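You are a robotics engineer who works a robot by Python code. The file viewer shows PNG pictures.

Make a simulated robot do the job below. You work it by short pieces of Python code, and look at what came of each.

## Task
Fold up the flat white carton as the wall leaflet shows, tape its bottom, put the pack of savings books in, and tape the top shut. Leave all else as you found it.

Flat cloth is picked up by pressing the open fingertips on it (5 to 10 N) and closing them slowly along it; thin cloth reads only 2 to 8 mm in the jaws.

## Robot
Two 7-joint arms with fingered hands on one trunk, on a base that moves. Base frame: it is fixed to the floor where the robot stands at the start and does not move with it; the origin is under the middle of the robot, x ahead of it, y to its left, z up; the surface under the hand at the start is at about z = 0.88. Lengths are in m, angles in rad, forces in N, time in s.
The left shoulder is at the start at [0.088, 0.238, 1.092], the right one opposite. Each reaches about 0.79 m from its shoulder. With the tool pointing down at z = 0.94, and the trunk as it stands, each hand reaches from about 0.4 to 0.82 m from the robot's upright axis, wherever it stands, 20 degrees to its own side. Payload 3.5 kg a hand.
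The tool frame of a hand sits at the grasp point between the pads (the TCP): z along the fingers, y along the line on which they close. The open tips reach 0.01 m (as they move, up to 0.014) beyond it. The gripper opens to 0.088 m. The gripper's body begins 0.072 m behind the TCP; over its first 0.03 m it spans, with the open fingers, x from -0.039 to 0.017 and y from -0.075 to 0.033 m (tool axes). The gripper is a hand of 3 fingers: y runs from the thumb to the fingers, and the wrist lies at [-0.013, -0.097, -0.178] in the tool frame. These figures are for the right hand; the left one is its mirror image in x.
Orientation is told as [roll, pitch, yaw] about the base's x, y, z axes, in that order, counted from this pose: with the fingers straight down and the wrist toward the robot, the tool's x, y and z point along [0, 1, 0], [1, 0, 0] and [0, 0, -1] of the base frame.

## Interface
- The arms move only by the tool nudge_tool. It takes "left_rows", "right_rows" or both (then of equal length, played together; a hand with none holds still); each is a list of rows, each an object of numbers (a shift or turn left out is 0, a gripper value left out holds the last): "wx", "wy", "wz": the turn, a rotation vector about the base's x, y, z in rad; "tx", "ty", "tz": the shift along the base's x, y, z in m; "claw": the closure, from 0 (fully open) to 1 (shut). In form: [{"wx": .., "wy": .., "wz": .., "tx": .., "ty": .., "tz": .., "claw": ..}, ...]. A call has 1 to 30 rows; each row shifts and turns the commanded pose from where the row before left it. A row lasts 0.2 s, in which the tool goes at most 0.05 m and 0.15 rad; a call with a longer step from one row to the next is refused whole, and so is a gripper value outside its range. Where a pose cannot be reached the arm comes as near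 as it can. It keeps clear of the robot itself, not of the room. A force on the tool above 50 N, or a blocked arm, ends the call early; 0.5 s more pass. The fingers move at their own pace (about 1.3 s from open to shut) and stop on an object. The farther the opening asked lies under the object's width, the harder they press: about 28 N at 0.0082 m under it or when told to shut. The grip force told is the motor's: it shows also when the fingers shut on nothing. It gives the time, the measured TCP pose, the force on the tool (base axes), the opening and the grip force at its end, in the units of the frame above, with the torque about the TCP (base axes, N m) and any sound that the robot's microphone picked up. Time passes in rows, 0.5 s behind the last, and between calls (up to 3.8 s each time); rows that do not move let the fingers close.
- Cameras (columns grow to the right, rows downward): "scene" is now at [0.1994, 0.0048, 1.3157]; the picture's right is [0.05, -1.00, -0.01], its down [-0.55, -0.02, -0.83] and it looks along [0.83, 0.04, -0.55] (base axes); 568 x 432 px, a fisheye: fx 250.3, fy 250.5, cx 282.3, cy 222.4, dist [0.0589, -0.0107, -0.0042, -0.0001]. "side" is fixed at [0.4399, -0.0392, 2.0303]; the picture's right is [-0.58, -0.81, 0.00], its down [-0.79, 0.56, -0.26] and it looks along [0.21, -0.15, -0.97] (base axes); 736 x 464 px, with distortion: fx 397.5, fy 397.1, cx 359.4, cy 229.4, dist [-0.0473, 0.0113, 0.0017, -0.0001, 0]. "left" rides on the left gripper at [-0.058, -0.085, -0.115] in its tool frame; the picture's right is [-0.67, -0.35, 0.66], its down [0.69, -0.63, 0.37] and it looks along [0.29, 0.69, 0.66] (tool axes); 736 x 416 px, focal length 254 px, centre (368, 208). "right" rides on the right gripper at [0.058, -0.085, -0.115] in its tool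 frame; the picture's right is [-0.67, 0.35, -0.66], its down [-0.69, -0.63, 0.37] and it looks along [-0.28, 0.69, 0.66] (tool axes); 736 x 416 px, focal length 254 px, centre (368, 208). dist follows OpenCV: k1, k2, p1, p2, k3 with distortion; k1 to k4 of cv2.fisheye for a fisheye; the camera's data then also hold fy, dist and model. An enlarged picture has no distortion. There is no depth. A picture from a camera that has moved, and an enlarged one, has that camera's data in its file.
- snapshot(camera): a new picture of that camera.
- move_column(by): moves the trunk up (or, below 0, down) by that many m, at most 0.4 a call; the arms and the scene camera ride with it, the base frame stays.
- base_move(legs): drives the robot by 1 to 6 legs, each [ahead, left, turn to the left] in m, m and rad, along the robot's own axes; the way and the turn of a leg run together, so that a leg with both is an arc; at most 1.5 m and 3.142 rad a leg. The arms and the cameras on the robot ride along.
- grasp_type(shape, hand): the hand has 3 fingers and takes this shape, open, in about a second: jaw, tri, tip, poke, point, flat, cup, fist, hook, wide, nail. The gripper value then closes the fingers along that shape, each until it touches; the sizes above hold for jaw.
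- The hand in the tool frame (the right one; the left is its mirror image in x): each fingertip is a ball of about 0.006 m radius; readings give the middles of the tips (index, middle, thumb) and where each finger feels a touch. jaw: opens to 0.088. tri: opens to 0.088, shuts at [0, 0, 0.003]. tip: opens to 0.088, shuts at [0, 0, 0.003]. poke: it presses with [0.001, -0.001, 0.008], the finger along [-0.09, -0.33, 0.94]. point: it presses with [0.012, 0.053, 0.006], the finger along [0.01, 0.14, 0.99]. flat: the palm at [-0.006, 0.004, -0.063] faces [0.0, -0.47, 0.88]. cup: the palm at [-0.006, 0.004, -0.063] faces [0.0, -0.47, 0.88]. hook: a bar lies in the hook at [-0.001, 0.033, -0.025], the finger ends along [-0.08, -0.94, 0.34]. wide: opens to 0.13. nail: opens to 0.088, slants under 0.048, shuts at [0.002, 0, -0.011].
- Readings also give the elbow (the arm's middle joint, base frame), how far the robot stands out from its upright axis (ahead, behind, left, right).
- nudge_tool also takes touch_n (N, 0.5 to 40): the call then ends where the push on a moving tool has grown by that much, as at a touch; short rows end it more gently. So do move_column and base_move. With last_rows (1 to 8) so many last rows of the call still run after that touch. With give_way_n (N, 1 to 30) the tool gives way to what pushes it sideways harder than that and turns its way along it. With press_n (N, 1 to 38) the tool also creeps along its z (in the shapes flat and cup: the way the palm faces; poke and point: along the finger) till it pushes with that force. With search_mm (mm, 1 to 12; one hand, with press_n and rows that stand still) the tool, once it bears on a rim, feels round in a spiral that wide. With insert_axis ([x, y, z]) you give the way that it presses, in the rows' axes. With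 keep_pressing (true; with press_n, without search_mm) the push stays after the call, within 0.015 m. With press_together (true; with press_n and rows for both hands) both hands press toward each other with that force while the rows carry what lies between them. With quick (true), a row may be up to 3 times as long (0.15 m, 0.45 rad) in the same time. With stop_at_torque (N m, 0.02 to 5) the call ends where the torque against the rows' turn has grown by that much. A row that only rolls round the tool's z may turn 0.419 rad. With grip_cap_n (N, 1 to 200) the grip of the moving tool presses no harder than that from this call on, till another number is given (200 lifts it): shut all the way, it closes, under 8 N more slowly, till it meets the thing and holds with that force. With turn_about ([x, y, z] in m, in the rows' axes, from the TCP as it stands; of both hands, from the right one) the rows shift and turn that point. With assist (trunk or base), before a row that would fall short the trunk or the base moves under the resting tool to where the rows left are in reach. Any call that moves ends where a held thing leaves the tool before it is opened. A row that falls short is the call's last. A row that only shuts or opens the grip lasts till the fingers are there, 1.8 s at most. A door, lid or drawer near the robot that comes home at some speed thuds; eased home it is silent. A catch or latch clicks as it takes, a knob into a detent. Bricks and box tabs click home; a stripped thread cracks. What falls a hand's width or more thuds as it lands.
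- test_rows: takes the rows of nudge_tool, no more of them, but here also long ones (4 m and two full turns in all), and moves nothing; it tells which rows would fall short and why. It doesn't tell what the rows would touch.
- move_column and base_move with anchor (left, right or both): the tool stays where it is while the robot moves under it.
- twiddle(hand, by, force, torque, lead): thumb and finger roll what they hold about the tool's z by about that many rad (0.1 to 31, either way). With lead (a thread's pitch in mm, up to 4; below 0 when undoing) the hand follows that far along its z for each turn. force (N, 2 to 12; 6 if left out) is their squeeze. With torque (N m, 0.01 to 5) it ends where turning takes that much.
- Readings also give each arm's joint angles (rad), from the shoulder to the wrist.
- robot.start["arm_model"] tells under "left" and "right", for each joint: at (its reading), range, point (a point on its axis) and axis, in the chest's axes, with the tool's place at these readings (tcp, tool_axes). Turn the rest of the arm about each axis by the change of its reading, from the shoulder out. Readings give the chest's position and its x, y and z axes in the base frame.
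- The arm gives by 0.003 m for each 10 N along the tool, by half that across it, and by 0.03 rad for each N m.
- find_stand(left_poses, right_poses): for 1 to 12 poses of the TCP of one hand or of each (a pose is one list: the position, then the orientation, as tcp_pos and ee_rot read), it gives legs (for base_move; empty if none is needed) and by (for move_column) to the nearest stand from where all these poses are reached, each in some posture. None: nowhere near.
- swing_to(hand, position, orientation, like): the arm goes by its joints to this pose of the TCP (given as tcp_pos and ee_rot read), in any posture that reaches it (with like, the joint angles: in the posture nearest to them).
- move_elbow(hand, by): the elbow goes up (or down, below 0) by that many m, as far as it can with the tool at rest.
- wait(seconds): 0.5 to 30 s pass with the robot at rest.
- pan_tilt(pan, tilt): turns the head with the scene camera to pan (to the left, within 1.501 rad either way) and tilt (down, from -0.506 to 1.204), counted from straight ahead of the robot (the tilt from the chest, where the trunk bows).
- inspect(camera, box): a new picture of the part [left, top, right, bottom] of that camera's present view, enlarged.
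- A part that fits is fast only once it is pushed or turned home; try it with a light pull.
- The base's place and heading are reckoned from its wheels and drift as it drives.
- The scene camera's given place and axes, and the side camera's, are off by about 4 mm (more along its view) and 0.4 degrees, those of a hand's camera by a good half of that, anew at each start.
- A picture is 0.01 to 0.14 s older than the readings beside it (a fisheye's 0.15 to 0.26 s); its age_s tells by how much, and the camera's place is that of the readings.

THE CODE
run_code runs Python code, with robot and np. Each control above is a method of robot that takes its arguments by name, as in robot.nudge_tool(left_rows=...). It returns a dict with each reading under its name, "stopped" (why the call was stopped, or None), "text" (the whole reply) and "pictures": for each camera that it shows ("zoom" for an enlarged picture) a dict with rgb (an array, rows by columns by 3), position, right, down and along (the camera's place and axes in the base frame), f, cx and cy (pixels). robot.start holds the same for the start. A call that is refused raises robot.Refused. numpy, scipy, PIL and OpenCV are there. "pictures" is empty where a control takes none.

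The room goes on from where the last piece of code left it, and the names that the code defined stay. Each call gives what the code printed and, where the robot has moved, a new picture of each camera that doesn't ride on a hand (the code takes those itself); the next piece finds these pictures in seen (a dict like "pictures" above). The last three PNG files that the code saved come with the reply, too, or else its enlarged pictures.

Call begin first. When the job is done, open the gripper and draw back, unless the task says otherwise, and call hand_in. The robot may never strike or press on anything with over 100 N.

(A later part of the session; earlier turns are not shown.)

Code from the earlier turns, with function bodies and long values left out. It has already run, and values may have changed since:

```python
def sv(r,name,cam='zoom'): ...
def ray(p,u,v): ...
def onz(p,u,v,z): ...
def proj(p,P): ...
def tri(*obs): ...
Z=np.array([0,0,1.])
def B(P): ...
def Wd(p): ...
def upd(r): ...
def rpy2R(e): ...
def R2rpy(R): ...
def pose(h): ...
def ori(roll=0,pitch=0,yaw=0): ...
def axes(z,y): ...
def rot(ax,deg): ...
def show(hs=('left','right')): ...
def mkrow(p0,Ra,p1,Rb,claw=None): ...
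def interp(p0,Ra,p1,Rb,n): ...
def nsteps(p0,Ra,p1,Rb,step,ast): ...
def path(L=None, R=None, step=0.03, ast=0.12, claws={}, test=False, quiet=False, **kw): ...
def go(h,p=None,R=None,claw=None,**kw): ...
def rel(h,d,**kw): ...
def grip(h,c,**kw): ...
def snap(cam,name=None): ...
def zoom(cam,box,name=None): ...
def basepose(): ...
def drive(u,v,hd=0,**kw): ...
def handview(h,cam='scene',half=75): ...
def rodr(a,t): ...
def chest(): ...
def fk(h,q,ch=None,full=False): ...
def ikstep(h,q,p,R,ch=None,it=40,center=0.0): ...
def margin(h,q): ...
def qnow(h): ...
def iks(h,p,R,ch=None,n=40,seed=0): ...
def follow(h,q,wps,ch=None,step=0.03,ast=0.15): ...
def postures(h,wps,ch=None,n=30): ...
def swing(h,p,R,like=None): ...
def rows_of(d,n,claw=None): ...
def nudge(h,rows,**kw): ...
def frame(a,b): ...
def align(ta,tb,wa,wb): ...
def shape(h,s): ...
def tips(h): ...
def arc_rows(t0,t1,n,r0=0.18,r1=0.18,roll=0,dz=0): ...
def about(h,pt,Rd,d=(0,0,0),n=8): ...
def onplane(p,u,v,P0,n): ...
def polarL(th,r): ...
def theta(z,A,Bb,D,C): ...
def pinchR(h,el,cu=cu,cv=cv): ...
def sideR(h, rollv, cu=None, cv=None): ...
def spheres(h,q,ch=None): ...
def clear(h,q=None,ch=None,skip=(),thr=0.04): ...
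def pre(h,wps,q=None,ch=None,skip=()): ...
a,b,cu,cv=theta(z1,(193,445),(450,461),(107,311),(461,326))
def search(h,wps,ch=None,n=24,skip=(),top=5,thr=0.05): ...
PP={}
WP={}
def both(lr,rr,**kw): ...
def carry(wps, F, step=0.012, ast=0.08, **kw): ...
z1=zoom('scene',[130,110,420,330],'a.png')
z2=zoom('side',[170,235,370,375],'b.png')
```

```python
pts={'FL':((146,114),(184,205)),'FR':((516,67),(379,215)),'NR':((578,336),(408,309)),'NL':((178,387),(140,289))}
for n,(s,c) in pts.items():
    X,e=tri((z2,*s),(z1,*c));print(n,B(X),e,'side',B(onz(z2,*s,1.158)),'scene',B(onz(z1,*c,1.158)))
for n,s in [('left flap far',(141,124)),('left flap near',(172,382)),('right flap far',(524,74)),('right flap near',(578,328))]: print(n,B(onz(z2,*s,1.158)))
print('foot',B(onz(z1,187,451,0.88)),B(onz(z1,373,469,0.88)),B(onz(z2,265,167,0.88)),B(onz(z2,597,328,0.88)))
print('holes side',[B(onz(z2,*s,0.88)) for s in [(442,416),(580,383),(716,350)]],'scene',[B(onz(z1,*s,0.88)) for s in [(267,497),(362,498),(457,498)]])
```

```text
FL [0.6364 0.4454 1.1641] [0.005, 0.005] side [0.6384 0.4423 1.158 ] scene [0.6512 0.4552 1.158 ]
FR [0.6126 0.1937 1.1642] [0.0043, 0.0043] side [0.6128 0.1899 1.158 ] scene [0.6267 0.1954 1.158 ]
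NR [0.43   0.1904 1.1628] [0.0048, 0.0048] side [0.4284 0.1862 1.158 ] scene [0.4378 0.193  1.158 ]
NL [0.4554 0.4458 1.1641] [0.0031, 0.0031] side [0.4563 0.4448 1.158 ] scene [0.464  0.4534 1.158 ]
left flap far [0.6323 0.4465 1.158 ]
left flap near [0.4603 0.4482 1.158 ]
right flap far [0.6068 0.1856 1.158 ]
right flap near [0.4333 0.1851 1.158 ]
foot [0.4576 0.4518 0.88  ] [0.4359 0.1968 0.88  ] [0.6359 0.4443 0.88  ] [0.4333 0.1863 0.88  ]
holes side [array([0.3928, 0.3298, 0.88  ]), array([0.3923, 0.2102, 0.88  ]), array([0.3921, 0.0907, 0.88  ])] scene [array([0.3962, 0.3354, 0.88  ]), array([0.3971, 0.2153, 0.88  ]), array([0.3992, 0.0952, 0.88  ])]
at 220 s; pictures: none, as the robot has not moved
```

```python
path(L=[([0.548,0.464,1.02],None)],R=[([0.524,0.172,1.02],None)],step=0.006,quiet=True)
r=both(rows_of([0,0,0],8),rows_of([0,0,0],8),press_n=4,press_together=True)
r=both(rows_of([-0.018,0,0],8),rows_of([0.018,0,0],8))
z2=zoom('side',[170,235,370,375],'a.png')
r=both(rows_of([0,0.006,0],4)+rows_of([0,0.02,0],3),rows_of([0,-0.006,0],4)+rows_of([0,-0.02,0],3))
z2=zoom('side',[170,235,370,375],'b.png')
```

```text
left p [0.5484 0.4605 1.0209] rpy [ 89.4  48.  179.2] F [0.8 3.1 0.2] M [ 0.02 -0.02 -0.12] w 0.0606 g 0.0 elb [0.32 0.67 1.15]
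right p [0.5232 0.1741 1.0204] rpy [ -88.9   48.3 -179.1] F [ 0.4 -4.2 -0.2] M [-0.06 -0.    0.1 ] w 0.0636 g 0.1 elb [ 0.32 -0.11  1.19]
  >> left_mean force: [0.94, 2.43, -0.14] | left_touch: [-, [0.0088, 0.0368, 0.0099], [-0.0029, -0.042, 0.0097]] | right_mean force: [-1.21, -2.0, -0.02] | right_touch: [-, [-0.0091, 0.0376, 0.0103], [0.0027, -0.0429, 0.0092]] | left joints allow a turn about the tool's z of: [2.269, -0.175] | right joints allow a turn about the tool's z of: [1.047, -2.269]
left p [0.5295 0.4616 1.0209] rpy [ 89.5  48.1 179.4] F [ 0.1  4.3 -0.3] M [ 0.04  0.01 -0.02] w 0.0619 g 0.1 elb [0.3  0.69 1.14]
right p [0.5418 0.1755 1.0204] rpy [ -88.9   48.3 -179. ] F [ 0.3 -4.  -0.5] M [-0.08 -0.04  0.12] w 0.0615 g 0.0 elb [ 0.33 -0.09  1.18]
  >> left_touch: [-, [0.0079, 0.0369, 0.0102], [-0.003, -0.0418, 0.009]] | right_touch: [-, [-0.0092, 0.0369, 0.0104], [0.003, -0.042, 0.0086]] | left joints allow a turn about the tool's z of: [2.269, -0.524] | right joints allow a turn about the tool's z of: [0.524, -2.269]
left p [0.5317 0.4857 1.02  ] rpy [ 89.6  47.9 179.7] F [ 0.8  0.5 -0.2] M [ 0.02 -0.02  0.01] w 0.0619 g 0.0 elb [0.3  0.7  1.15]
right p [0.5427 0.15   1.0191] rpy [ -89.2   48.1 -179.5] F [ 0.6 -0.3  0.1] M [ 0.02 -0.    0.02] w 0.0613 g 0.0 elb [ 0.33 -0.1   1.18]
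  >> left joints allow a turn about the tool's z of: [2.269, -0.349] | right joints allow a turn about the tool's z of: [0.524, -2.269]
at 227 s; pictures: scene, side, a.png, b.png
```

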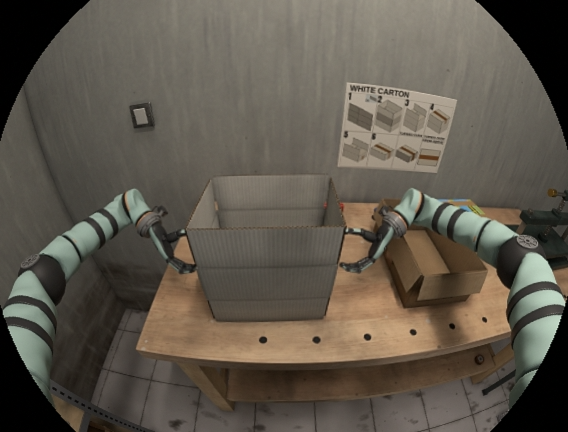

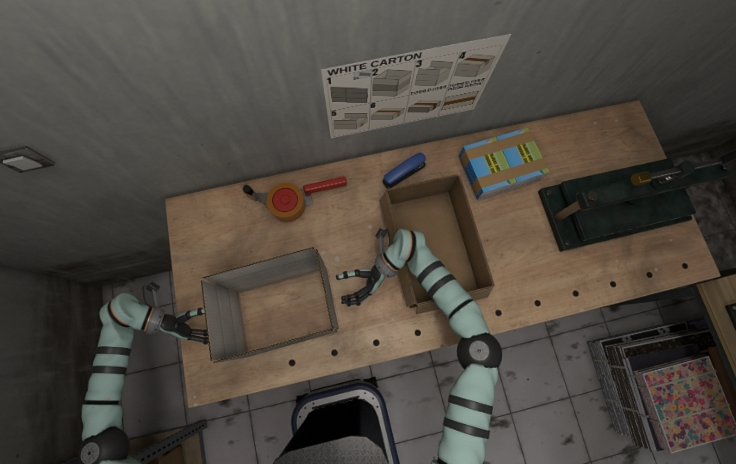

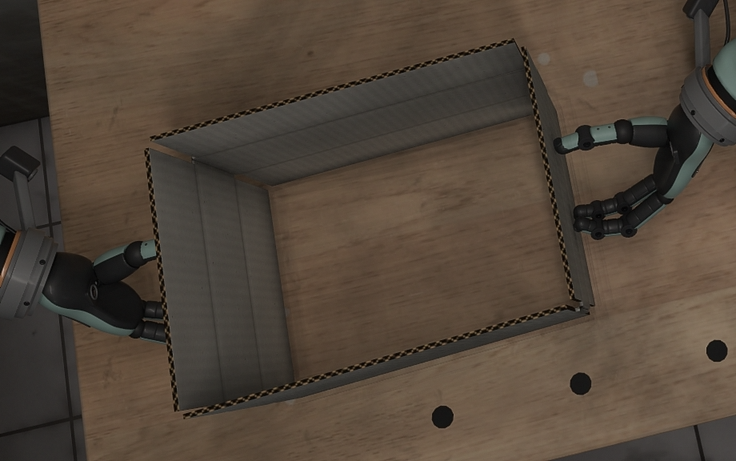

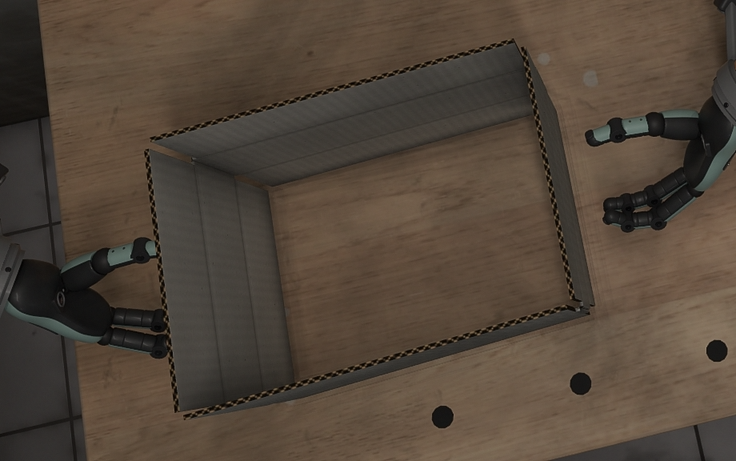

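```python
def rim(z,far,near,left,right,zz=1.16):
    P={n:[B(onz(z,*uv,zz)) for uv in pr_] for n,pr_ in (('far',far),('near',near),('left',left),('right',right))}
    for n,(p,q) in P.items():
        d=p-q
        ang=np.degrees(np.arctan2(-d[0],d[1])) if n in('far','near') else np.degrees(np.arctan2(d[1],d[0]))
        print(n,p[:2],q[:2],'len %.3f ang %.1f'%(np.linalg.norm(d),ang))
    c=np.mean([x for v in P.values() for x in v],0);print('centre',c);return c
rim(z2,[(151,140),(514,41)],[(184,417),(577,306)],[(147,150),(176,411)],[(523,47),(575,299)])
```

```text
far [0.6195 0.4406] [0.6306 0.1875] len 0.253 ang 2.5
near [0.437  0.4428] [0.447  0.1827] len 0.260 ang 2.2
left [0.6133 0.4441] [0.4418 0.4473] len 0.171 ang -1.1
right [0.625  0.1823] [0.4517 0.183 ] len 0.173 ang -0.2
centre [0.5333 0.3138 1.16  ]
at 227 s; pictures: none, as the robot has not moved
```

```python
path(L=[([0.5305,0.464,1.02],None)],R=[([0.5415,0.172,1.02],None)],step=0.006,quiet=True)
r=both(rows_of([0,0,0],8),rows_of([0,0,0],8),press_n=4,press_together=True)
r=both(rows_of([0.0065,0,0],4),rows_of([-0.0065,0,0],4))
r=both(rows_of([0,0.006,0],4)+rows_of([0,0.03,0],3),rows_of([0,-0.006,0],4)+rows_of([0,-0.02,0.02],3))
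z2=zoom('side',[170,235,370,375],'b.png')
z1=zoom('scene',[150,140,380,330],'a.png')
```

```text
left p [0.5281 0.4619 1.0206] rpy [ 89.6  47.8 179.3] F [0.1 3.5 0.4] M [ 0.04  0.02 -0.07] w 0.0619 g 0.0 elb [0.3  0.69 1.14]
right p [0.5408 0.1762 1.0205] rpy [ -89.2   48.1 -179.5] F [-0.3 -4.   0.1] M [-0.08  0.03  0.09] w 0.0612 g 0.1 elb [ 0.33 -0.1   1.18]
  >> left_mean force: [0.93, 2.36, 0.08] | left_touch: [-, [0.0068, 0.037, 0.0101], [-0.0029, -0.0421, 0.0084]] | right_mean force: [-0.83, -2.19, -0.09] | right_touch: [-, [-0.0101, 0.0371, 0.009], [0.002, -0.0423, 0.0085]] | left joints allow a turn about the tool's z of: [2.269, -0.524] | right joints allow a turn about the tool's z of: [0.524, -2.269]
left p [0.5345 0.461  1.0208] rpy [ 89.5  47.7 179.3] F [-0.8  4.4 -0.9] M [ 0.05  0.03 -0.09] w 0.0619 g 0.1 elb [0.31 0.69 1.15]
right p [0.5353 0.1738 1.0202] rpy [ -89.    48.2 -179. ] F [ 0.1 -5.4 -0.2] M [-0.08  0.01  0.11] w 0.0607 g 0.1 elb [ 0.33 -0.1   1.18]
  >> left_touch: [-, [0.0091, 0.0369, 0.0096], [-0.0028, -0.0429, 0.0089]] | right_touch: [-, [-0.0088, 0.0379, 0.0099], [0.0034, -0.0421, 0.0088]] | left joints allow a turn about the tool's z of: [2.269, -0.349] | right joints allow a turn about the tool's z of: [0.698, -2.269]
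left p [0.536  0.4936 1.0215] rpy [ 89.7  47.9 179.6] F [ 0.4 -0.4  0.1] M [ 0.01 -0.01  0.  ] w 0.0613 g 0.0 elb [0.3  0.69 1.15]
right p [0.5337 0.1501 1.0398] rpy [ -89.2   48.2 -179.3] F [-0.8  0.4  0.2] M [ 0.01  0.   -0.01] w 0.0609 g 0.1 elb [ 0.32 -0.12  1.19]
  >> left joints allow a turn about the tool's z of: [2.269, -0.175] | right joints allow a turn about the tool's z of: [0.698, -2.269]
at 234 s; pictures: scene, side, b.png, a.png
```

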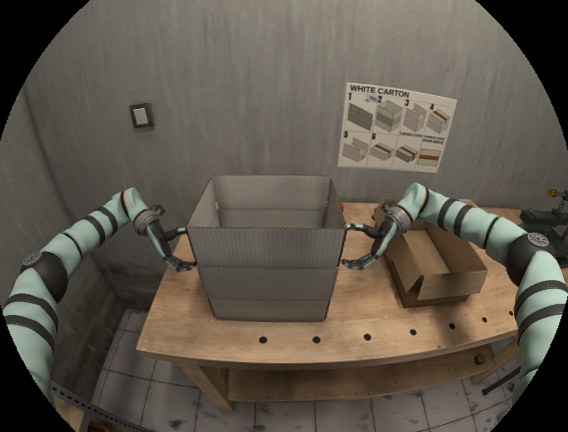

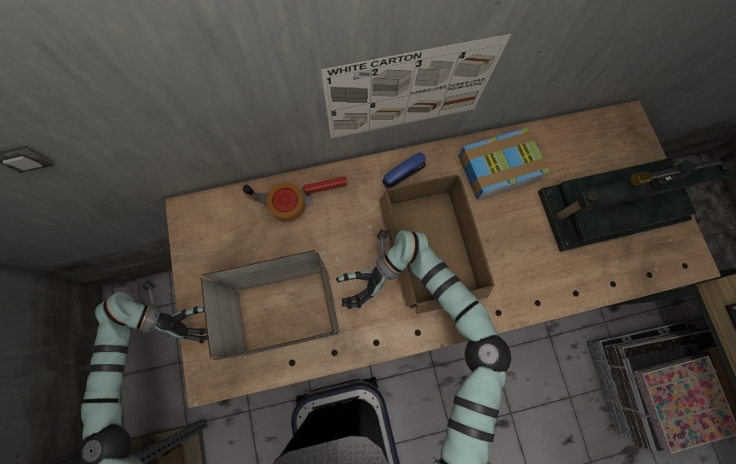

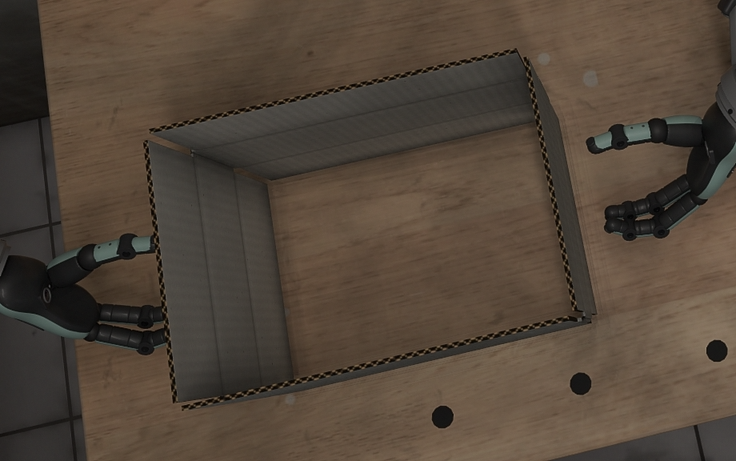

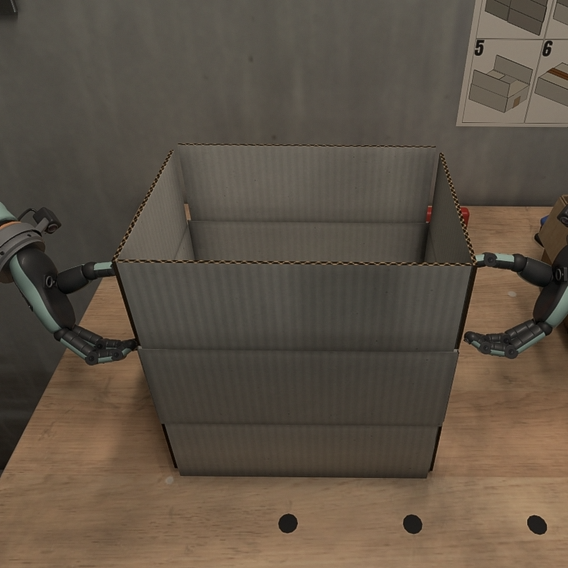

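```python
c=rim(z2,[(149,131),(517,50)],[(182,407),(579,318)],[(146,142),(175,402)],[(526,57),(576,311)])
print('scene near hinge',[onplane(z1,*uv,[0.446,0,0],np.array([1.,0,0])) for uv in [(139,349),(458,350),(164,423),(443,426),(117,261),(473,263)]],B(onz(z1,181,475,0.88)),B(onz(z1,427,477,0.88)))
BC=np.array([0.537,0.319,0.0]);ZH=1.069
FT={'left':np.array([[-0.010,0.0778,-0.0165],[0.009,0.0848,-0.012]]),'right':np.array([[0.0105,0.0778,-0.0165],[-0.009,0.084,-0.011]])}
def flatR(h,d,el,line=None):
    # d: horizontal direction in which the fingers point; el: degrees down
    d=np.array(d,float);e=np.radians(el);side=np.cross(Z,d)*(1 if h=='left' else -1)
    return align(FT[h][1]-FT[h][0],[0,0.84,0.54],side if line is None else line,d*np.cos(e)-Z*np.sin(e))
def flatP(h,tip,R): return np.array(tip)-R@FT[h].mean(0)
def flap_pose(h,hinge,d,phi,r=0.07,el=None,gap=0.0):
    f=np.radians(phi);d=np.array(d,float);al=d*np.sin(f)+Z*np.cos(f);n=-d*np.cos(f)+Z*np.sin(f)
    if el is None: el=28+phi*0.3
    R=flatR(h,d,el);return flatP(h,np.array(hinge)+al*r+n*(0.009+gap),R),R
HG={'left':BC+[0,0.1295,ZH],'right':BC+[0,-0.1295,ZH]};DD={'left':np.array([0,-1.,0]),'right':np.array([0,1.,0])}
for h in ('left','right'):
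    w=[flap_pose(h,HG[h],DD[h],0,gap=0.06)]+[flap_pose(h,HG[h],DD[h],f) for f in (0,30,60,90,118)]
    WP[h]=w;PP[h]=search(h,w)
print(qnow('left'),qnow('right'))
```

```text
far [0.6259 0.4411] [0.6239 0.1868] len 0.254 ang -0.4
near [0.4434 0.4432] [0.4393 0.183 ] len 0.260 ang -0.9
left [0.6189 0.444 ] [0.4475 0.4472] len 0.171 ang -1.1
right [0.6177 0.1817] [0.4441 0.184 ] len 0.174 ang -0.8
centre [0.5326 0.3139 1.16  ]
scene near hinge [array([0.446 , 0.4529, 1.0678]), array([0.446 , 0.1899, 1.0717]), array([0.446 , 0.4513, 0.9659]), array([0.446 , 0.1894, 0.9679]), array([0.446 , 0.4488, 1.1611]), array([0.446 , 0.1919, 1.1629])] [0.4436 0.4491 0.88  ] [0.446  0.1951 0.88  ]
left err 0.000 m 0.64 [ 0.86  0.83  0.13  1.62  2.22 -2.23  0.04] elb [0.25 0.72 1.08] -> [ 1.25  0.81 -0.69  1.8   1.9  -2.18  0.39] {}
left err 0.000 m 0.48 [ 0.9   1.21 -0.27  1.63 -1.85  1.66  1.87] elb [0.21 0.78 1.15] -> [ 1.47  0.97 -1.04  1.81 -2.38  1.81  2.29] {}
left err 0.000 m 0.43 [ 1.1   1.44 -0.7   1.64  2.43 -1.33 -0.5 ] elb [0.19 0.79 1.21] -> [ 1.56  1.01 -1.16  1.82  1.9  -1.7   0.25] {}
left err 0.000 m 0.39 [ 2.04  1.54 -1.99  1.65 -0.81  0.95  1.67] elb [0.18 0.77 1.32] -> [ 2.23  0.98 -2.08  1.81 -1.61  0.98  2.61] {}
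left err 0.020 m 0.04 [ 2.16  0.1   2.15  1.65  0.93  2.38 -0.2 ] elb [0.33 0.44 1.32] -> [ 2.48 -0.36  2.53  1.74  1.17  1.37  0.54] {}
right err 0.000 m 0.69 [ 0.94  1.18 -0.34  1.76  2.16 -1.56 -0.18] elb [ 0.24 -0.19  1.15] -> [ 1.5   0.81 -1.02  1.76  1.87 -1.92  0.38] {}
right err 0.000 m 0.64 [ 0.88  0.74  0.1   1.76  2.12 -2.22  0.13] elb [ 0.28 -0.12  1.06] -> [ 1.34  0.68 -0.77  1.75  1.87 -2.21  0.46] {}
right err 0.000 m 0.48 [ 1.47  1.5  -1.18  1.79  2.39 -1.04 -0.52] elb [ 0.21 -0.21  1.26] -> [ 1.85  0.91 -1.51  1.76  1.92 -1.46  0.25] {}
right err 0.000 m 0.43 [ 0.91  1.08 -0.22  1.76 -2.04  1.7   2.  ] elb [ 0.25 -0.18  1.13] -> [ 1.55  0.83 -1.09  1.76 -2.43  1.85  2.33] {}
right err 0.000 m 0.33 [ 2.    1.51 -1.87  1.79 -0.96  0.82  1.92] elb [ 0.2  -0.19  1.32] -> [ 2.23  0.84 -2.03  1.76 -1.63  1.01  2.67] {}
[ 1.264  0.911 -1.157  0.853 -1.365  2.208 -1.78 ] [ 1.429  0.979 -1.464  1.103 -0.911  1.813 -1.536]
at 234 s; pictures: none, as the robot has not moved
```

```python
path(L=[([0.53,0.56,1.08],None),([0.42,0.64,1.30],sideR('left',100))],R=[([0.53,0.11,1.10],None),([0.42,-0.03,1.30],sideR('right',100))],step=0.03)
pl_,Rl_=WP['left'][0];pr_,Rr_=WP['right'][0]
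swing('left',[0.42,0.66,1.28],Rl_,[1.1,1.2,-0.3,1.8,2.2,-1.8,-0.1])
swing('right',[0.42,-0.03,1.28],Rr_,[1.2,1.3,-0.5,1.9,2.2,-1.5,-0.2])
shape('left','flat');shape('right','flat')
pre('left',WP['left']);pre('right',WP['right'])
```

```text
left p [0.4178 0.6423 1.2998] rpy [  90.2   80.3 -179.5] F [-0.7  0.8  0.2] M [-0.    0.01  0.  ] w 0.0613 g 0.0 elb [0.16 0.79 1.28]
right p [ 0.4199 -0.0295  1.3021] rpy [-90.1  80.  179.6] F [-0.2 -0.5 -0.5] M [0.01 0.02 0.  ] w 0.0609 g 0.1 elb [ 0.15 -0.22  1.3 ]
  >> left joints allow a turn about the tool's z of: [1.396, -0.175] | right joints allow a turn about the tool's z of: [0.524, -1.571]
left p [0.4195 0.6586 1.2802] rpy [ 10.7  -6.5 -70.1] F [ 0.7 -0.1 -0.7] M [ 0.01  0.03 -0.03] w 0.0612 g 0.1 elb [0.14 0.8  1.26]
  q [ 1.15  1.64 -0.31  1.54  2.87 -1.94 -0.15] None
right p [ 0.4191 -0.0305  1.2806] rpy [-13.9  -5.9  72.9] F [0.9 0.9 0.5] M [-0.03  0.02  0.01] w 0.0612 g 0.0 elb [ 0.12 -0.23  1.31]
  q [ 1.88  1.82 -1.2   1.76  2.85 -1.58 -0.35] None
left flat [[-0.0098, 0.0793, -0.0185], [0.0088, 0.0871, -0.0145], [-0.0398, 0.0444, -0.0391]] None
right flat [[0.009, 0.0756, -0.0162], [-0.0097, 0.0843, -0.0113], [0.0397, 0.0446, -0.0383]] None
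left err 0.000 margin 0.08 q [ 1.4   0.93 -0.92  1.8   1.9  -1.93  0.32] {}
right err 0.000 margin 0.07 q [ 1.89  0.91 -1.56  1.76  1.94 -1.42  0.24] {}
at 249 s; pictures: scene, side
```

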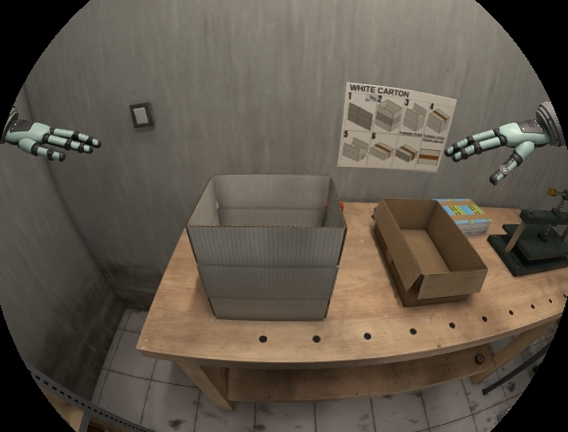

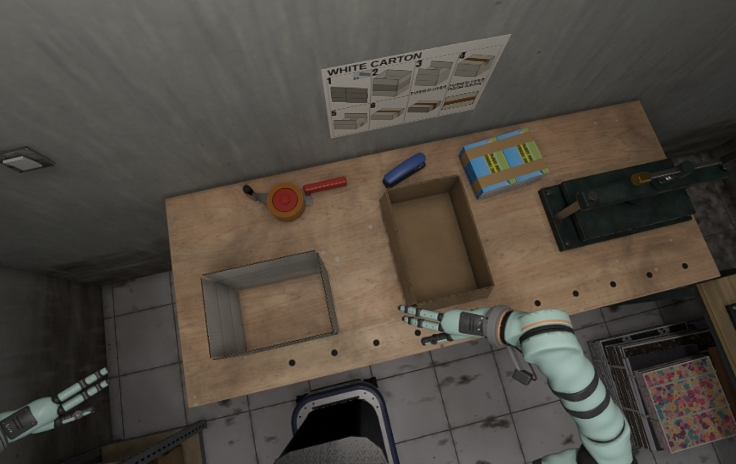

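```python
path(L=[flap_pose('left',HG['left'],DD['left'],0,gap=0.05),flap_pose('left',HG['left'],DD['left'],0,gap=0.012)],R=[flap_pose('right',HG['right'],DD['right'],0,gap=0.05),flap_pose('right',HG['right'],DD['right'],0,gap=0.012)],step=0.025)
print(tips('left'),tips('right'))
fs=np.linspace(0,45,10)
path(L=[flap_pose('left',HG['left'],DD['left'],f) for f in fs],R=[flap_pose('right',HG['right'],DD['right'],f) for f in fs],step=0.006)
z2=zoom('side',[170,235,370,375],'b.png')
z1=zoom('scene',[150,140,380,330],'a.png')
```

```text
left p [0.5132 0.5433 1.1163] rpy [ 11.   -6.5 -70.1] F [ 1.   1.2 -0.4] M [-0.04 -0.03 -0.03] w 0.0001 g 0.0 elb [0.22 0.78 1.17]
right p [0.5184 0.0929 1.1177] rpy [-13.6  -6.2  73. ] F [-0.4 -0.2 -0.2] M [-0.04 -0.02 -0.01] w 0.0001 g 0.0 elb [ 0.23 -0.19  1.27]
  >> left joints allow a turn about the tool's z of: [0.873, -2.269] | right joints allow a turn about the tool's z of: [2.793, -1.222]
[[0.5278 0.4651 1.1447]
 [0.5486 0.4645 1.1432]
 [0.4894 0.4884 1.1536]] [[0.5274 0.1725 1.1444]
 [0.5488 0.1741 1.1447]
 [0.4914 0.1479 1.1523]]
left p [0.5123 0.4869 1.1221] rpy [ 15.4   5.5 -70.3] F [0.6 2.1 1.9] M [-0.15 -0.07  0.07] w 0.0805 g 0.1 elb [0.27 0.74 1.19]
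right p [0.5166 0.1512 1.1222] rpy [-18.    6.4  72.5] F [ 0.4 -2.4  1.5] M [ 0.18 -0.05 -0.12] w 0.0001 g 0.0 elb [ 0.28 -0.14  1.3 ]
  >> left_touch: [-, [0.0049, 0.095, -0.0172], -] | right_touch: [-, [-0.005, 0.1004, -0.0205], -] | left joints allow a turn about the tool's z of: [1.047, -2.094] | right joints allow a turn about the tool's z of: [2.618, -1.222]
at 255 s; pictures: scene, side, b.png, a.png
```

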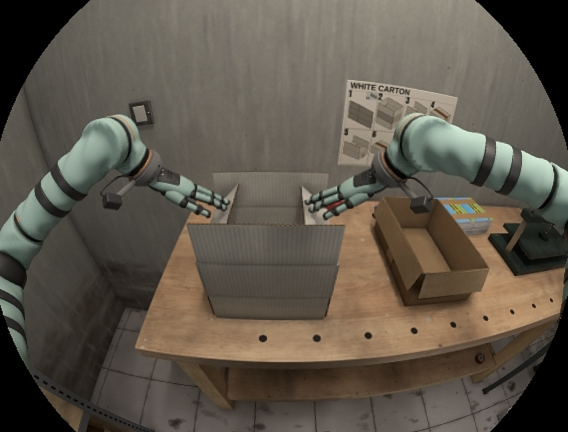

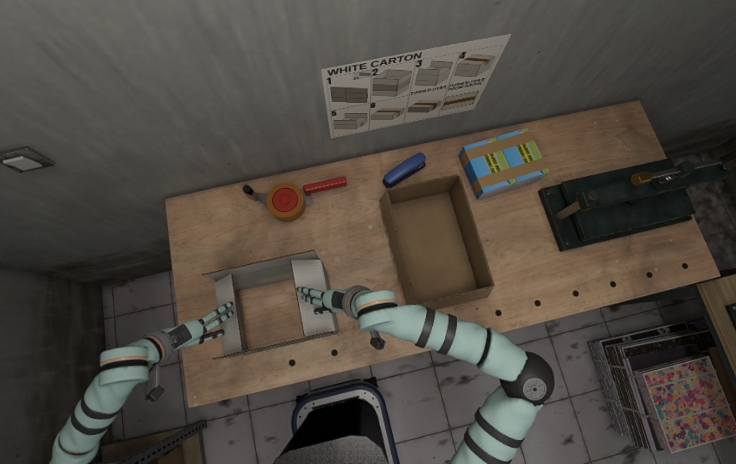

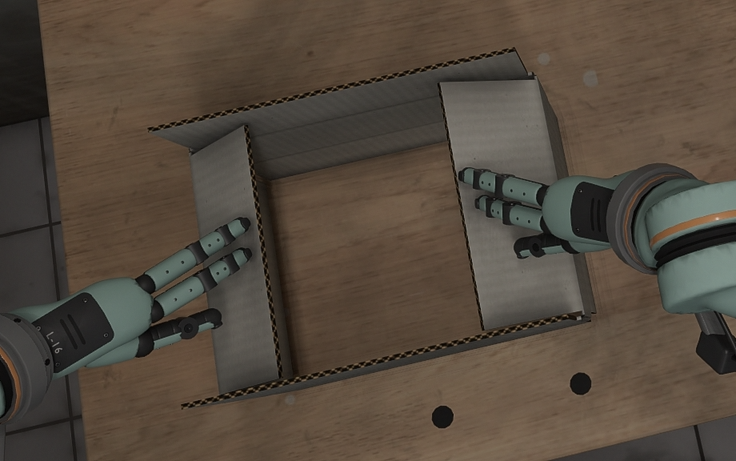

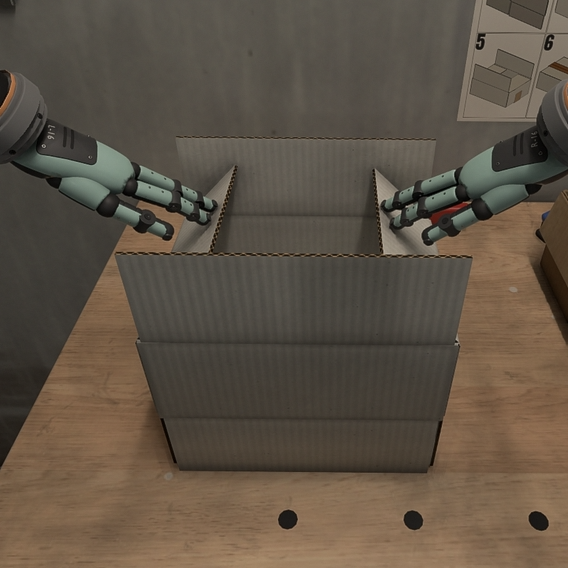

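```python
fs=np.linspace(45,112,15);rs=np.linspace(0.069,0.06,15)
path(L=[flap_pose('left',HG['left'],DD['left'],f,r) for f,r in zip(fs,rs)],R=[flap_pose('right',HG['right'],DD['right'],f,r) for f,r in zip(fs,rs)],step=0.006)
z2=zoom('side',[170,235,370,375],'b.png')
z1=zoom('scene',[150,140,380,330],'a.png')
```

```text
left p [0.5117 0.4622 1.077 ] rpy [ 23.   24.8 -68. ] F [-0.2 -2.1  2.4] M [-0.28 -0.06 -0.01] w 0.0 g 0.1 elb [0.3  0.7  1.21]
right p [0.5172 0.1758 1.0803] rpy [-24.4  25.6  71.2] F [-1.   4.1  2.1] M [ 0.26 -0.05  0.1 ] w 0.0809 g 0.1 elb [ 0.32 -0.07  1.31]
  >> left_touch: [[-0.0125, 0.0827, -0.0164], [0.0085, 0.0906, -0.0118], -] | right_touch: [[0.011, 0.082, -0.0164], [-0.0066, 0.0898, -0.0123], -] | left joints allow a turn about the tool's z of: [1.222, -1.92] | right joints allow a turn about the tool's z of: [2.094, -1.222]
at 259 s; pictures: scene, side, b.png, a.png
```

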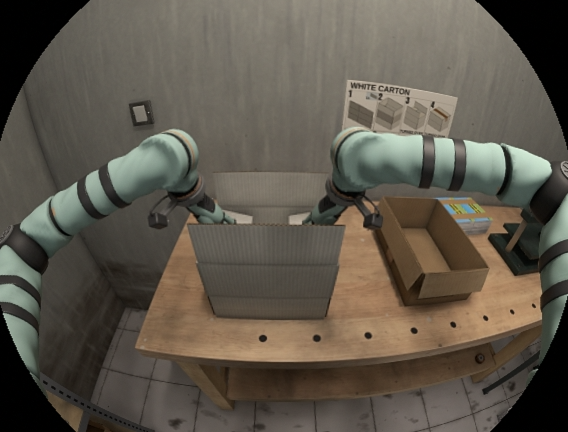

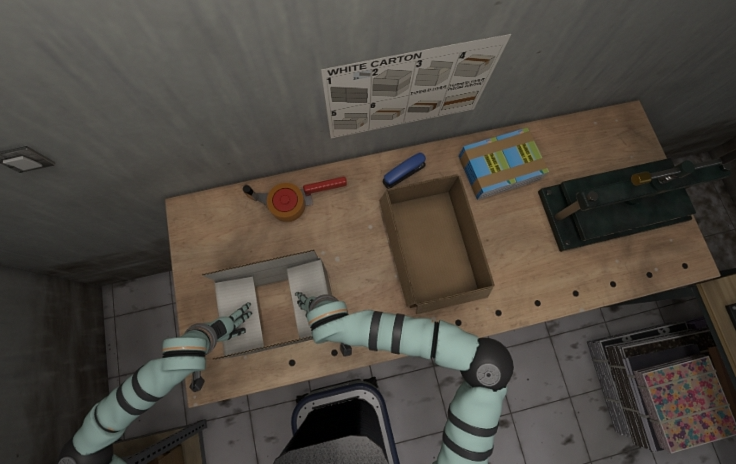

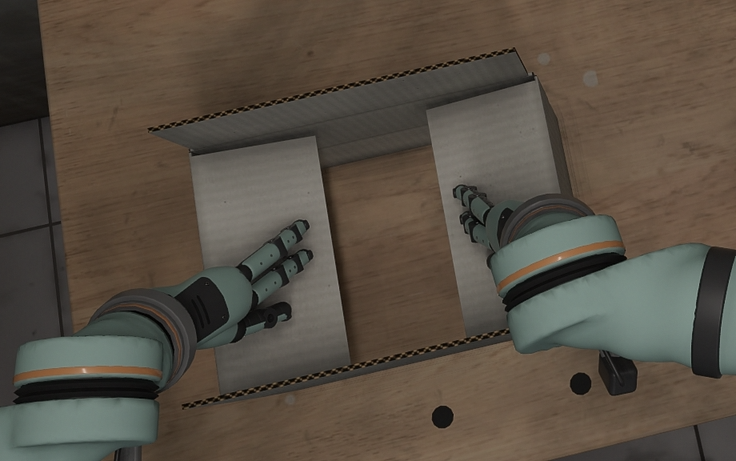

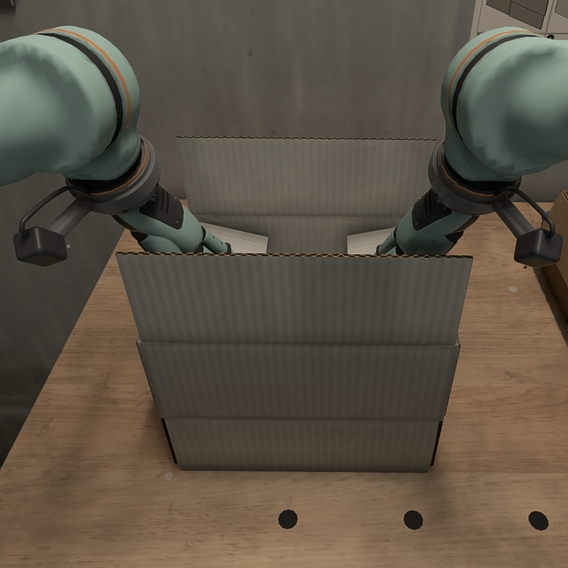

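```python
print([onplane(z1,*uv,[0.623,0,0],np.array([1.,0,0])) for uv in [(267,236),(348,235)]])
fs=np.linspace(105,50,6)
path(L=[flap_pose('left',HG['left'],DD['left'],f,0.06,el=58) for f in fs]+[flap_pose('left',HG['left'],DD['left'],40,0.09,el=55,gap=0.03)],R=[flap_pose('right',HG['right'],DD['right'],f,0.06,el=58) for f in fs]+[flap_pose('right',HG['right'],DD['right'],40,0.09,el=55,gap=0.03)],step=0.012)
z2=zoom('side',[170,235,370,375],'b.png')
z1=zoom('scene',[150,140,380,330],'a.png')
```

```text
[array([0.623 , 0.3677, 1.0487]), array([0.623 , 0.2789, 1.0512])]
left p [0.5149 0.501  1.1761] rpy [ 20.4  19.3 -69.3] F [-0.6  0.3 -0.2] M [-0.01 -0.02 -0.02] w 0.0 g 0.2 elb [0.28 0.72 1.25]
right p [0.5184 0.1388 1.1774] rpy [-21.9  20.8  72.2] F [-0.1  0.2  0.2] M [-0.02  0.    0.  ] w 0.0809 g 0.1 elb [ 0.29 -0.1   1.34]
  >> left joints allow a turn about the tool's z of: [0.873, -2.618] | right joints allow a turn about the tool's z of: [2.618, -0.873]
at 261 s; pictures: scene, side, b.png, a.png
```

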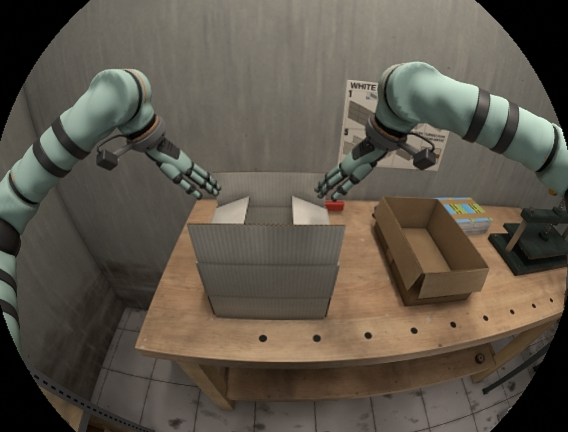

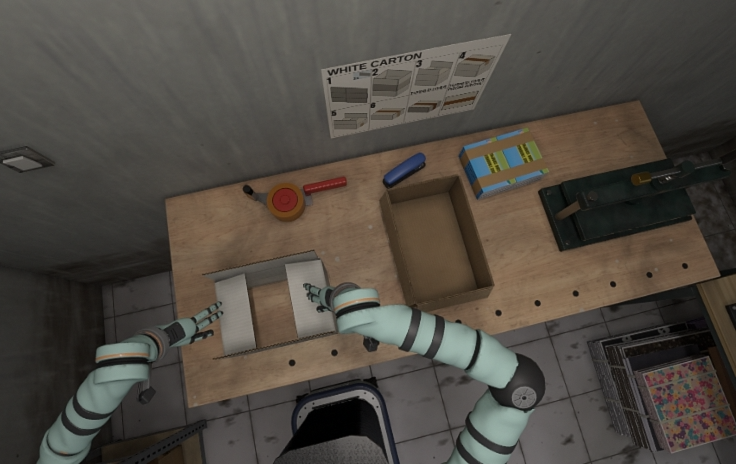

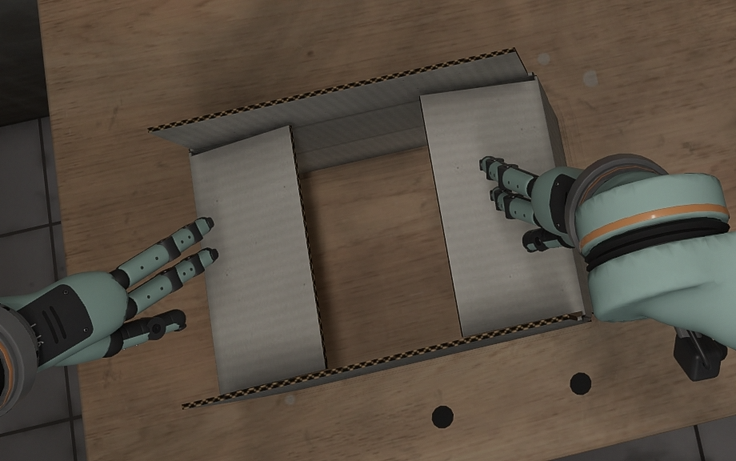

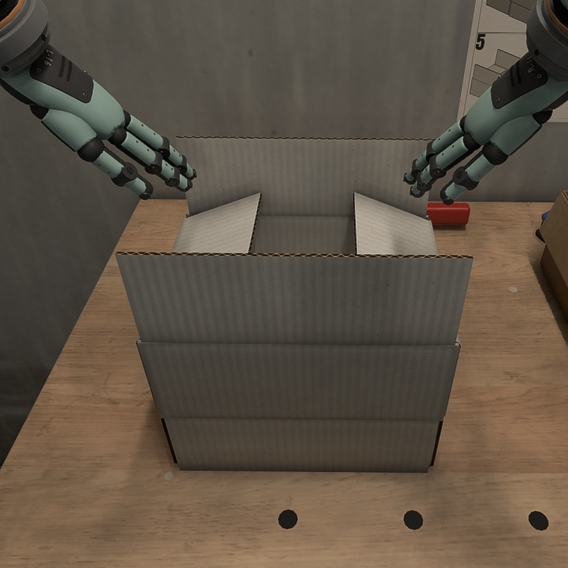

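```python
X=np.array([1.,0,0])
q=[onplane(z1,*uv,[0.623,0,0],X) for uv in [(261,193),(189,216),(355,193),(431,218)]];print(q)
for t,hh in ((q[0],q[1]),(q[2],q[3])): print(np.degrees(np.arctan2(abs(t[1]-hh[1]),t[2]-hh[2])),np.linalg.norm(t-hh))
```

```text
[array([0.623 , 0.3698, 1.1037]), array([0.623 , 0.4494, 1.0741]), array([0.623 , 0.2726, 1.1048]), array([0.623 , 0.1911, 1.0747])]
69.55931740353779 0.08492874587680929
69.69372473785346 0.08692566536740934
at 261 s; pictures: none, as the robot has not moved
```

```python
def minors(fs,r=0.06,el=None,gap=0,**kw):
    return path(L=[flap_pose('left',HG['left'],DD['left'],f,r,el,gap) for f in fs],R=[flap_pose('right',HG['right'],DD['right'],f,r,el,gap) for f in fs],**kw)
def minors_off():
    minors(np.linspace(100,55,5),el=58,step=0.012,quiet=True);minors([40],0.09,55,0.03,quiet=True)
minors(np.linspace(58,112,8),el=60,step=0.008)
r=upd(robot.wait(seconds=2));print(r['left_force'],r['right_force'])
r=upd(robot.wait(seconds=30));r=upd(robot.wait(seconds=2));print(r['left_force'],r['right_force'])
z0=zoom('scene',[150,140,380,330],'b.png')
minors_off()
z1=zoom('scene',[150,140,380,330],'a.png')
```

```text
left p [0.5124 0.4639 1.0755] rpy [ 22.2  22.9 -68.7] F [ 0.4 -0.7  1.9] M [-0.24 -0.12  0.06] w 0.0805 g 0.1 elb [0.3  0.71 1.2 ]
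right p [0.5181 0.1715 1.0762] rpy [-23.9  23.3  70.8] F [0.2 0.3 3.1] M [ 0.24 -0.03  0.01] w 0.0 g 0.0 elb [ 0.32 -0.08  1.31]
  >> left_touch: [[-0.0108, 0.0809, -0.0157], [0.0086, 0.0903, -0.0119], -] | right_touch: [[0.0117, 0.0811, -0.0158], -, -] | left joints allow a turn about the tool's z of: [1.222, -1.92] | right joints allow a turn about the tool's z of: [2.094, -1.222]
[-0.2, -0.6, 2.2] [0.1, 1.6, 2.8]
[-0.6, -1.1, 1.8] [0.2, -0.8, 2.3]
at 302 s; pictures: scene, side, b.png, a.png
```

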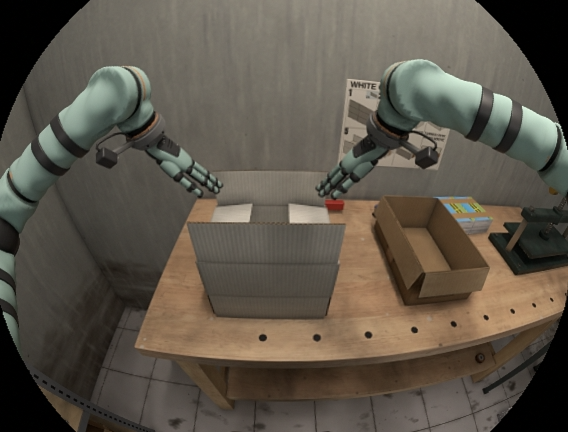

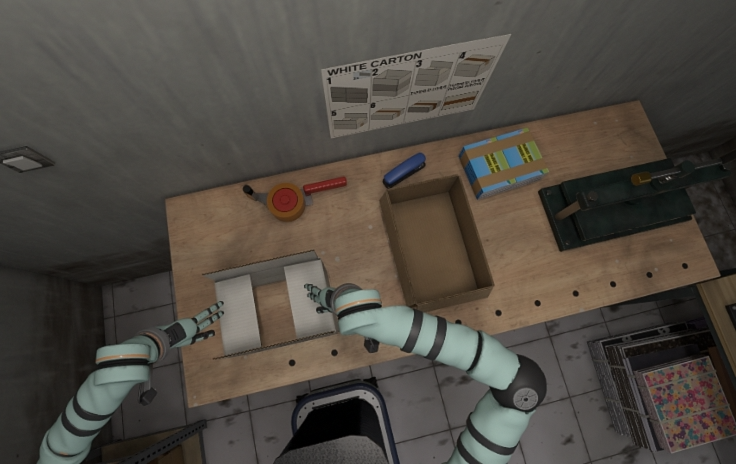

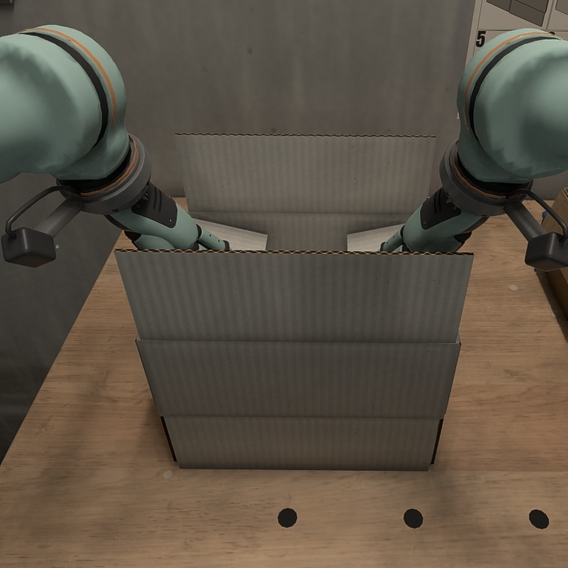

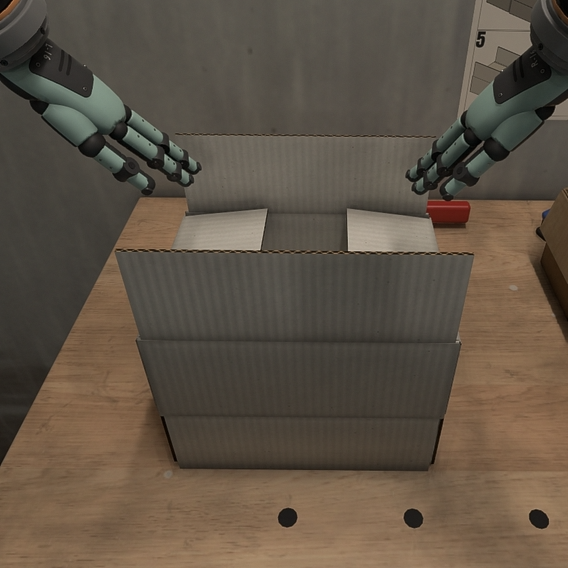

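```python
path(L=[(pose('left')[0]+[0,0.04,0.04],None)],R=[(pose('right')[0]+[0,-0.04,0.04],None)],quiet=True)
shape('left','jaw');shape('right','jaw')
r=upd(robot.nudge_tool(left_rows=[dict(claw=0.97)],right_rows=[dict(claw=0.97)]));print(r['left_fingertips'],r['right_fingertips'])
ZH=1.072
BC=np.array([0.535,0.319,0])
RM={'left':rot([0,1,0],-10)@rot([1,0,0],-15)@ori(0,0,-80),'right':rot([0,1,0],-20)@rot([1,0,0],15)@ori(0,0,90)}
def major_pose(h,phi,r=0.068,gap=0,dv=0):
    d=np.array([-1.,0,0]) if h=='left' else np.array([1.,0,0]);hinge=BC-d*0.090+Z*ZH
    f=np.radians(phi);al=d*np.sin(f)+Z*np.cos(f);n=-d*np.cos(f)+Z*np.sin(f)
    off=0.013+0.004*np.cos(f)**2*(1 if h=='right' else 1.5)
    return hinge+al*r+n*(off+gap)+[0,dv,0],RM[h]
for h,s in (('left',1),('right',-1)):
    p,R=major_pose(h,0,gap=0.015)
    WP[h]=[(p+[0,s*0.05,0.07],R),(p+[0,0,0.06],R),(p,R)]+[major_pose(h,f,dv=s*max(0,f-50)*0.0008) for f in (0,30,60,90)]
    pre(h,WP[h])
path(L=WP['left'],R=WP['right'],step=0.06,ast=0.3,test=True);
```

```text
left jaw [[-0.0052, 0.0506, 0.001], [0.0087, 0.0518, 0.0031], [-0.0069, -0.0442, 0.0026]] None
right jaw [[0.0047, 0.049, 0.0018], [-0.0084, 0.0516, 0.0032], [0.0073, -0.0439, 0.0026]] None
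[[-0.005, 0.007, 0.0035], [0.0086, 0.0068, 0.0032], [-0.0003, -0.0083, 0.0019]] [[0.0053, 0.0399, 0.0049], [-0.0095, 0.007, 0.0029], [0.0004, -0.008, 0.0031]]
left err 0.000 margin 0.16 q [ 1.14  0.63 -0.45  1.48  2.   -1.54 -0.23] {}
right err 0.000 margin 0.42 q [ 1.48  0.94 -1.13  1.75  2.04 -0.83 -0.48] {}
every row is in reach
left fingertips at the last pose, as now bent (base frame): [[0.642, 0.105, 1.084], [0.655, 0.102, 1.086], [0.65, 0.118, 1.082]]
right fingertips at the last pose, as now bent (base frame): [[0.592, 0.107, 1.088], [0.593, 0.07, 1.087], [0.582, 0.068, 1.084]]
at 311 s; pictures: scene, side
```

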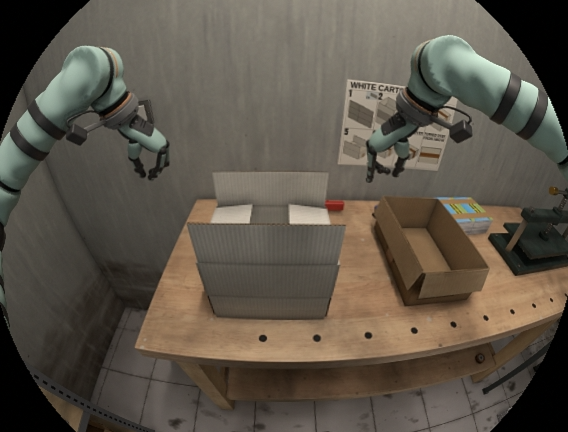

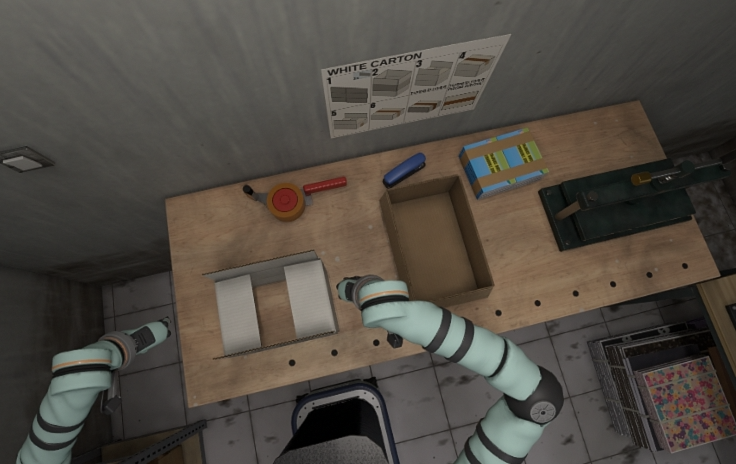

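```python
r=upd(robot.nudge_tool(right_rows=[dict(claw=0.0)]));r=upd(robot.nudge_tool(right_rows=[dict(claw=0.97)]));print(r['right_fingertips'])
path(L=WP['left'][:2],R=WP['right'][:2],step=0.025,quiet=True)
path(L=WP['left'][2:3],R=WP['right'][2:3],step=0.01,touch_n=2)
z2=zoom('side',[170,215,370,375],'b.png')
z1=zoom('scene',[150,110,380,330],'a.png')
```

```text
[[0.0049, 0.0067, 0.0033], [-0.0097, 0.0077, 0.0032], [0.0003, -0.007, 0.0022]]
left p [0.6572 0.3209 1.1405] rpy [  7.7 -16.5 -82.6] F [ 0.3 -0.2 -0.2] M [ 0.    0.   -0.01] w 0.0036 g 0.0 elb [0.36 0.54 1.2 ]
right p [0.4131 0.3177 1.14  ] rpy [-20.6 -14.2  95.1] F [-0.   0.1 -0.2] M [ 0.01  0.02 -0.01] w 0.0021 g 0.0 elb [ 0.31 -0.11  1.29]
  >> left joints allow a turn about the tool's z of: [0.0, -2.618] | right joints allow a turn about the tool's z of: [0.0, -1.92]
at 328 s; pictures: scene, side, b.png, a.png
```

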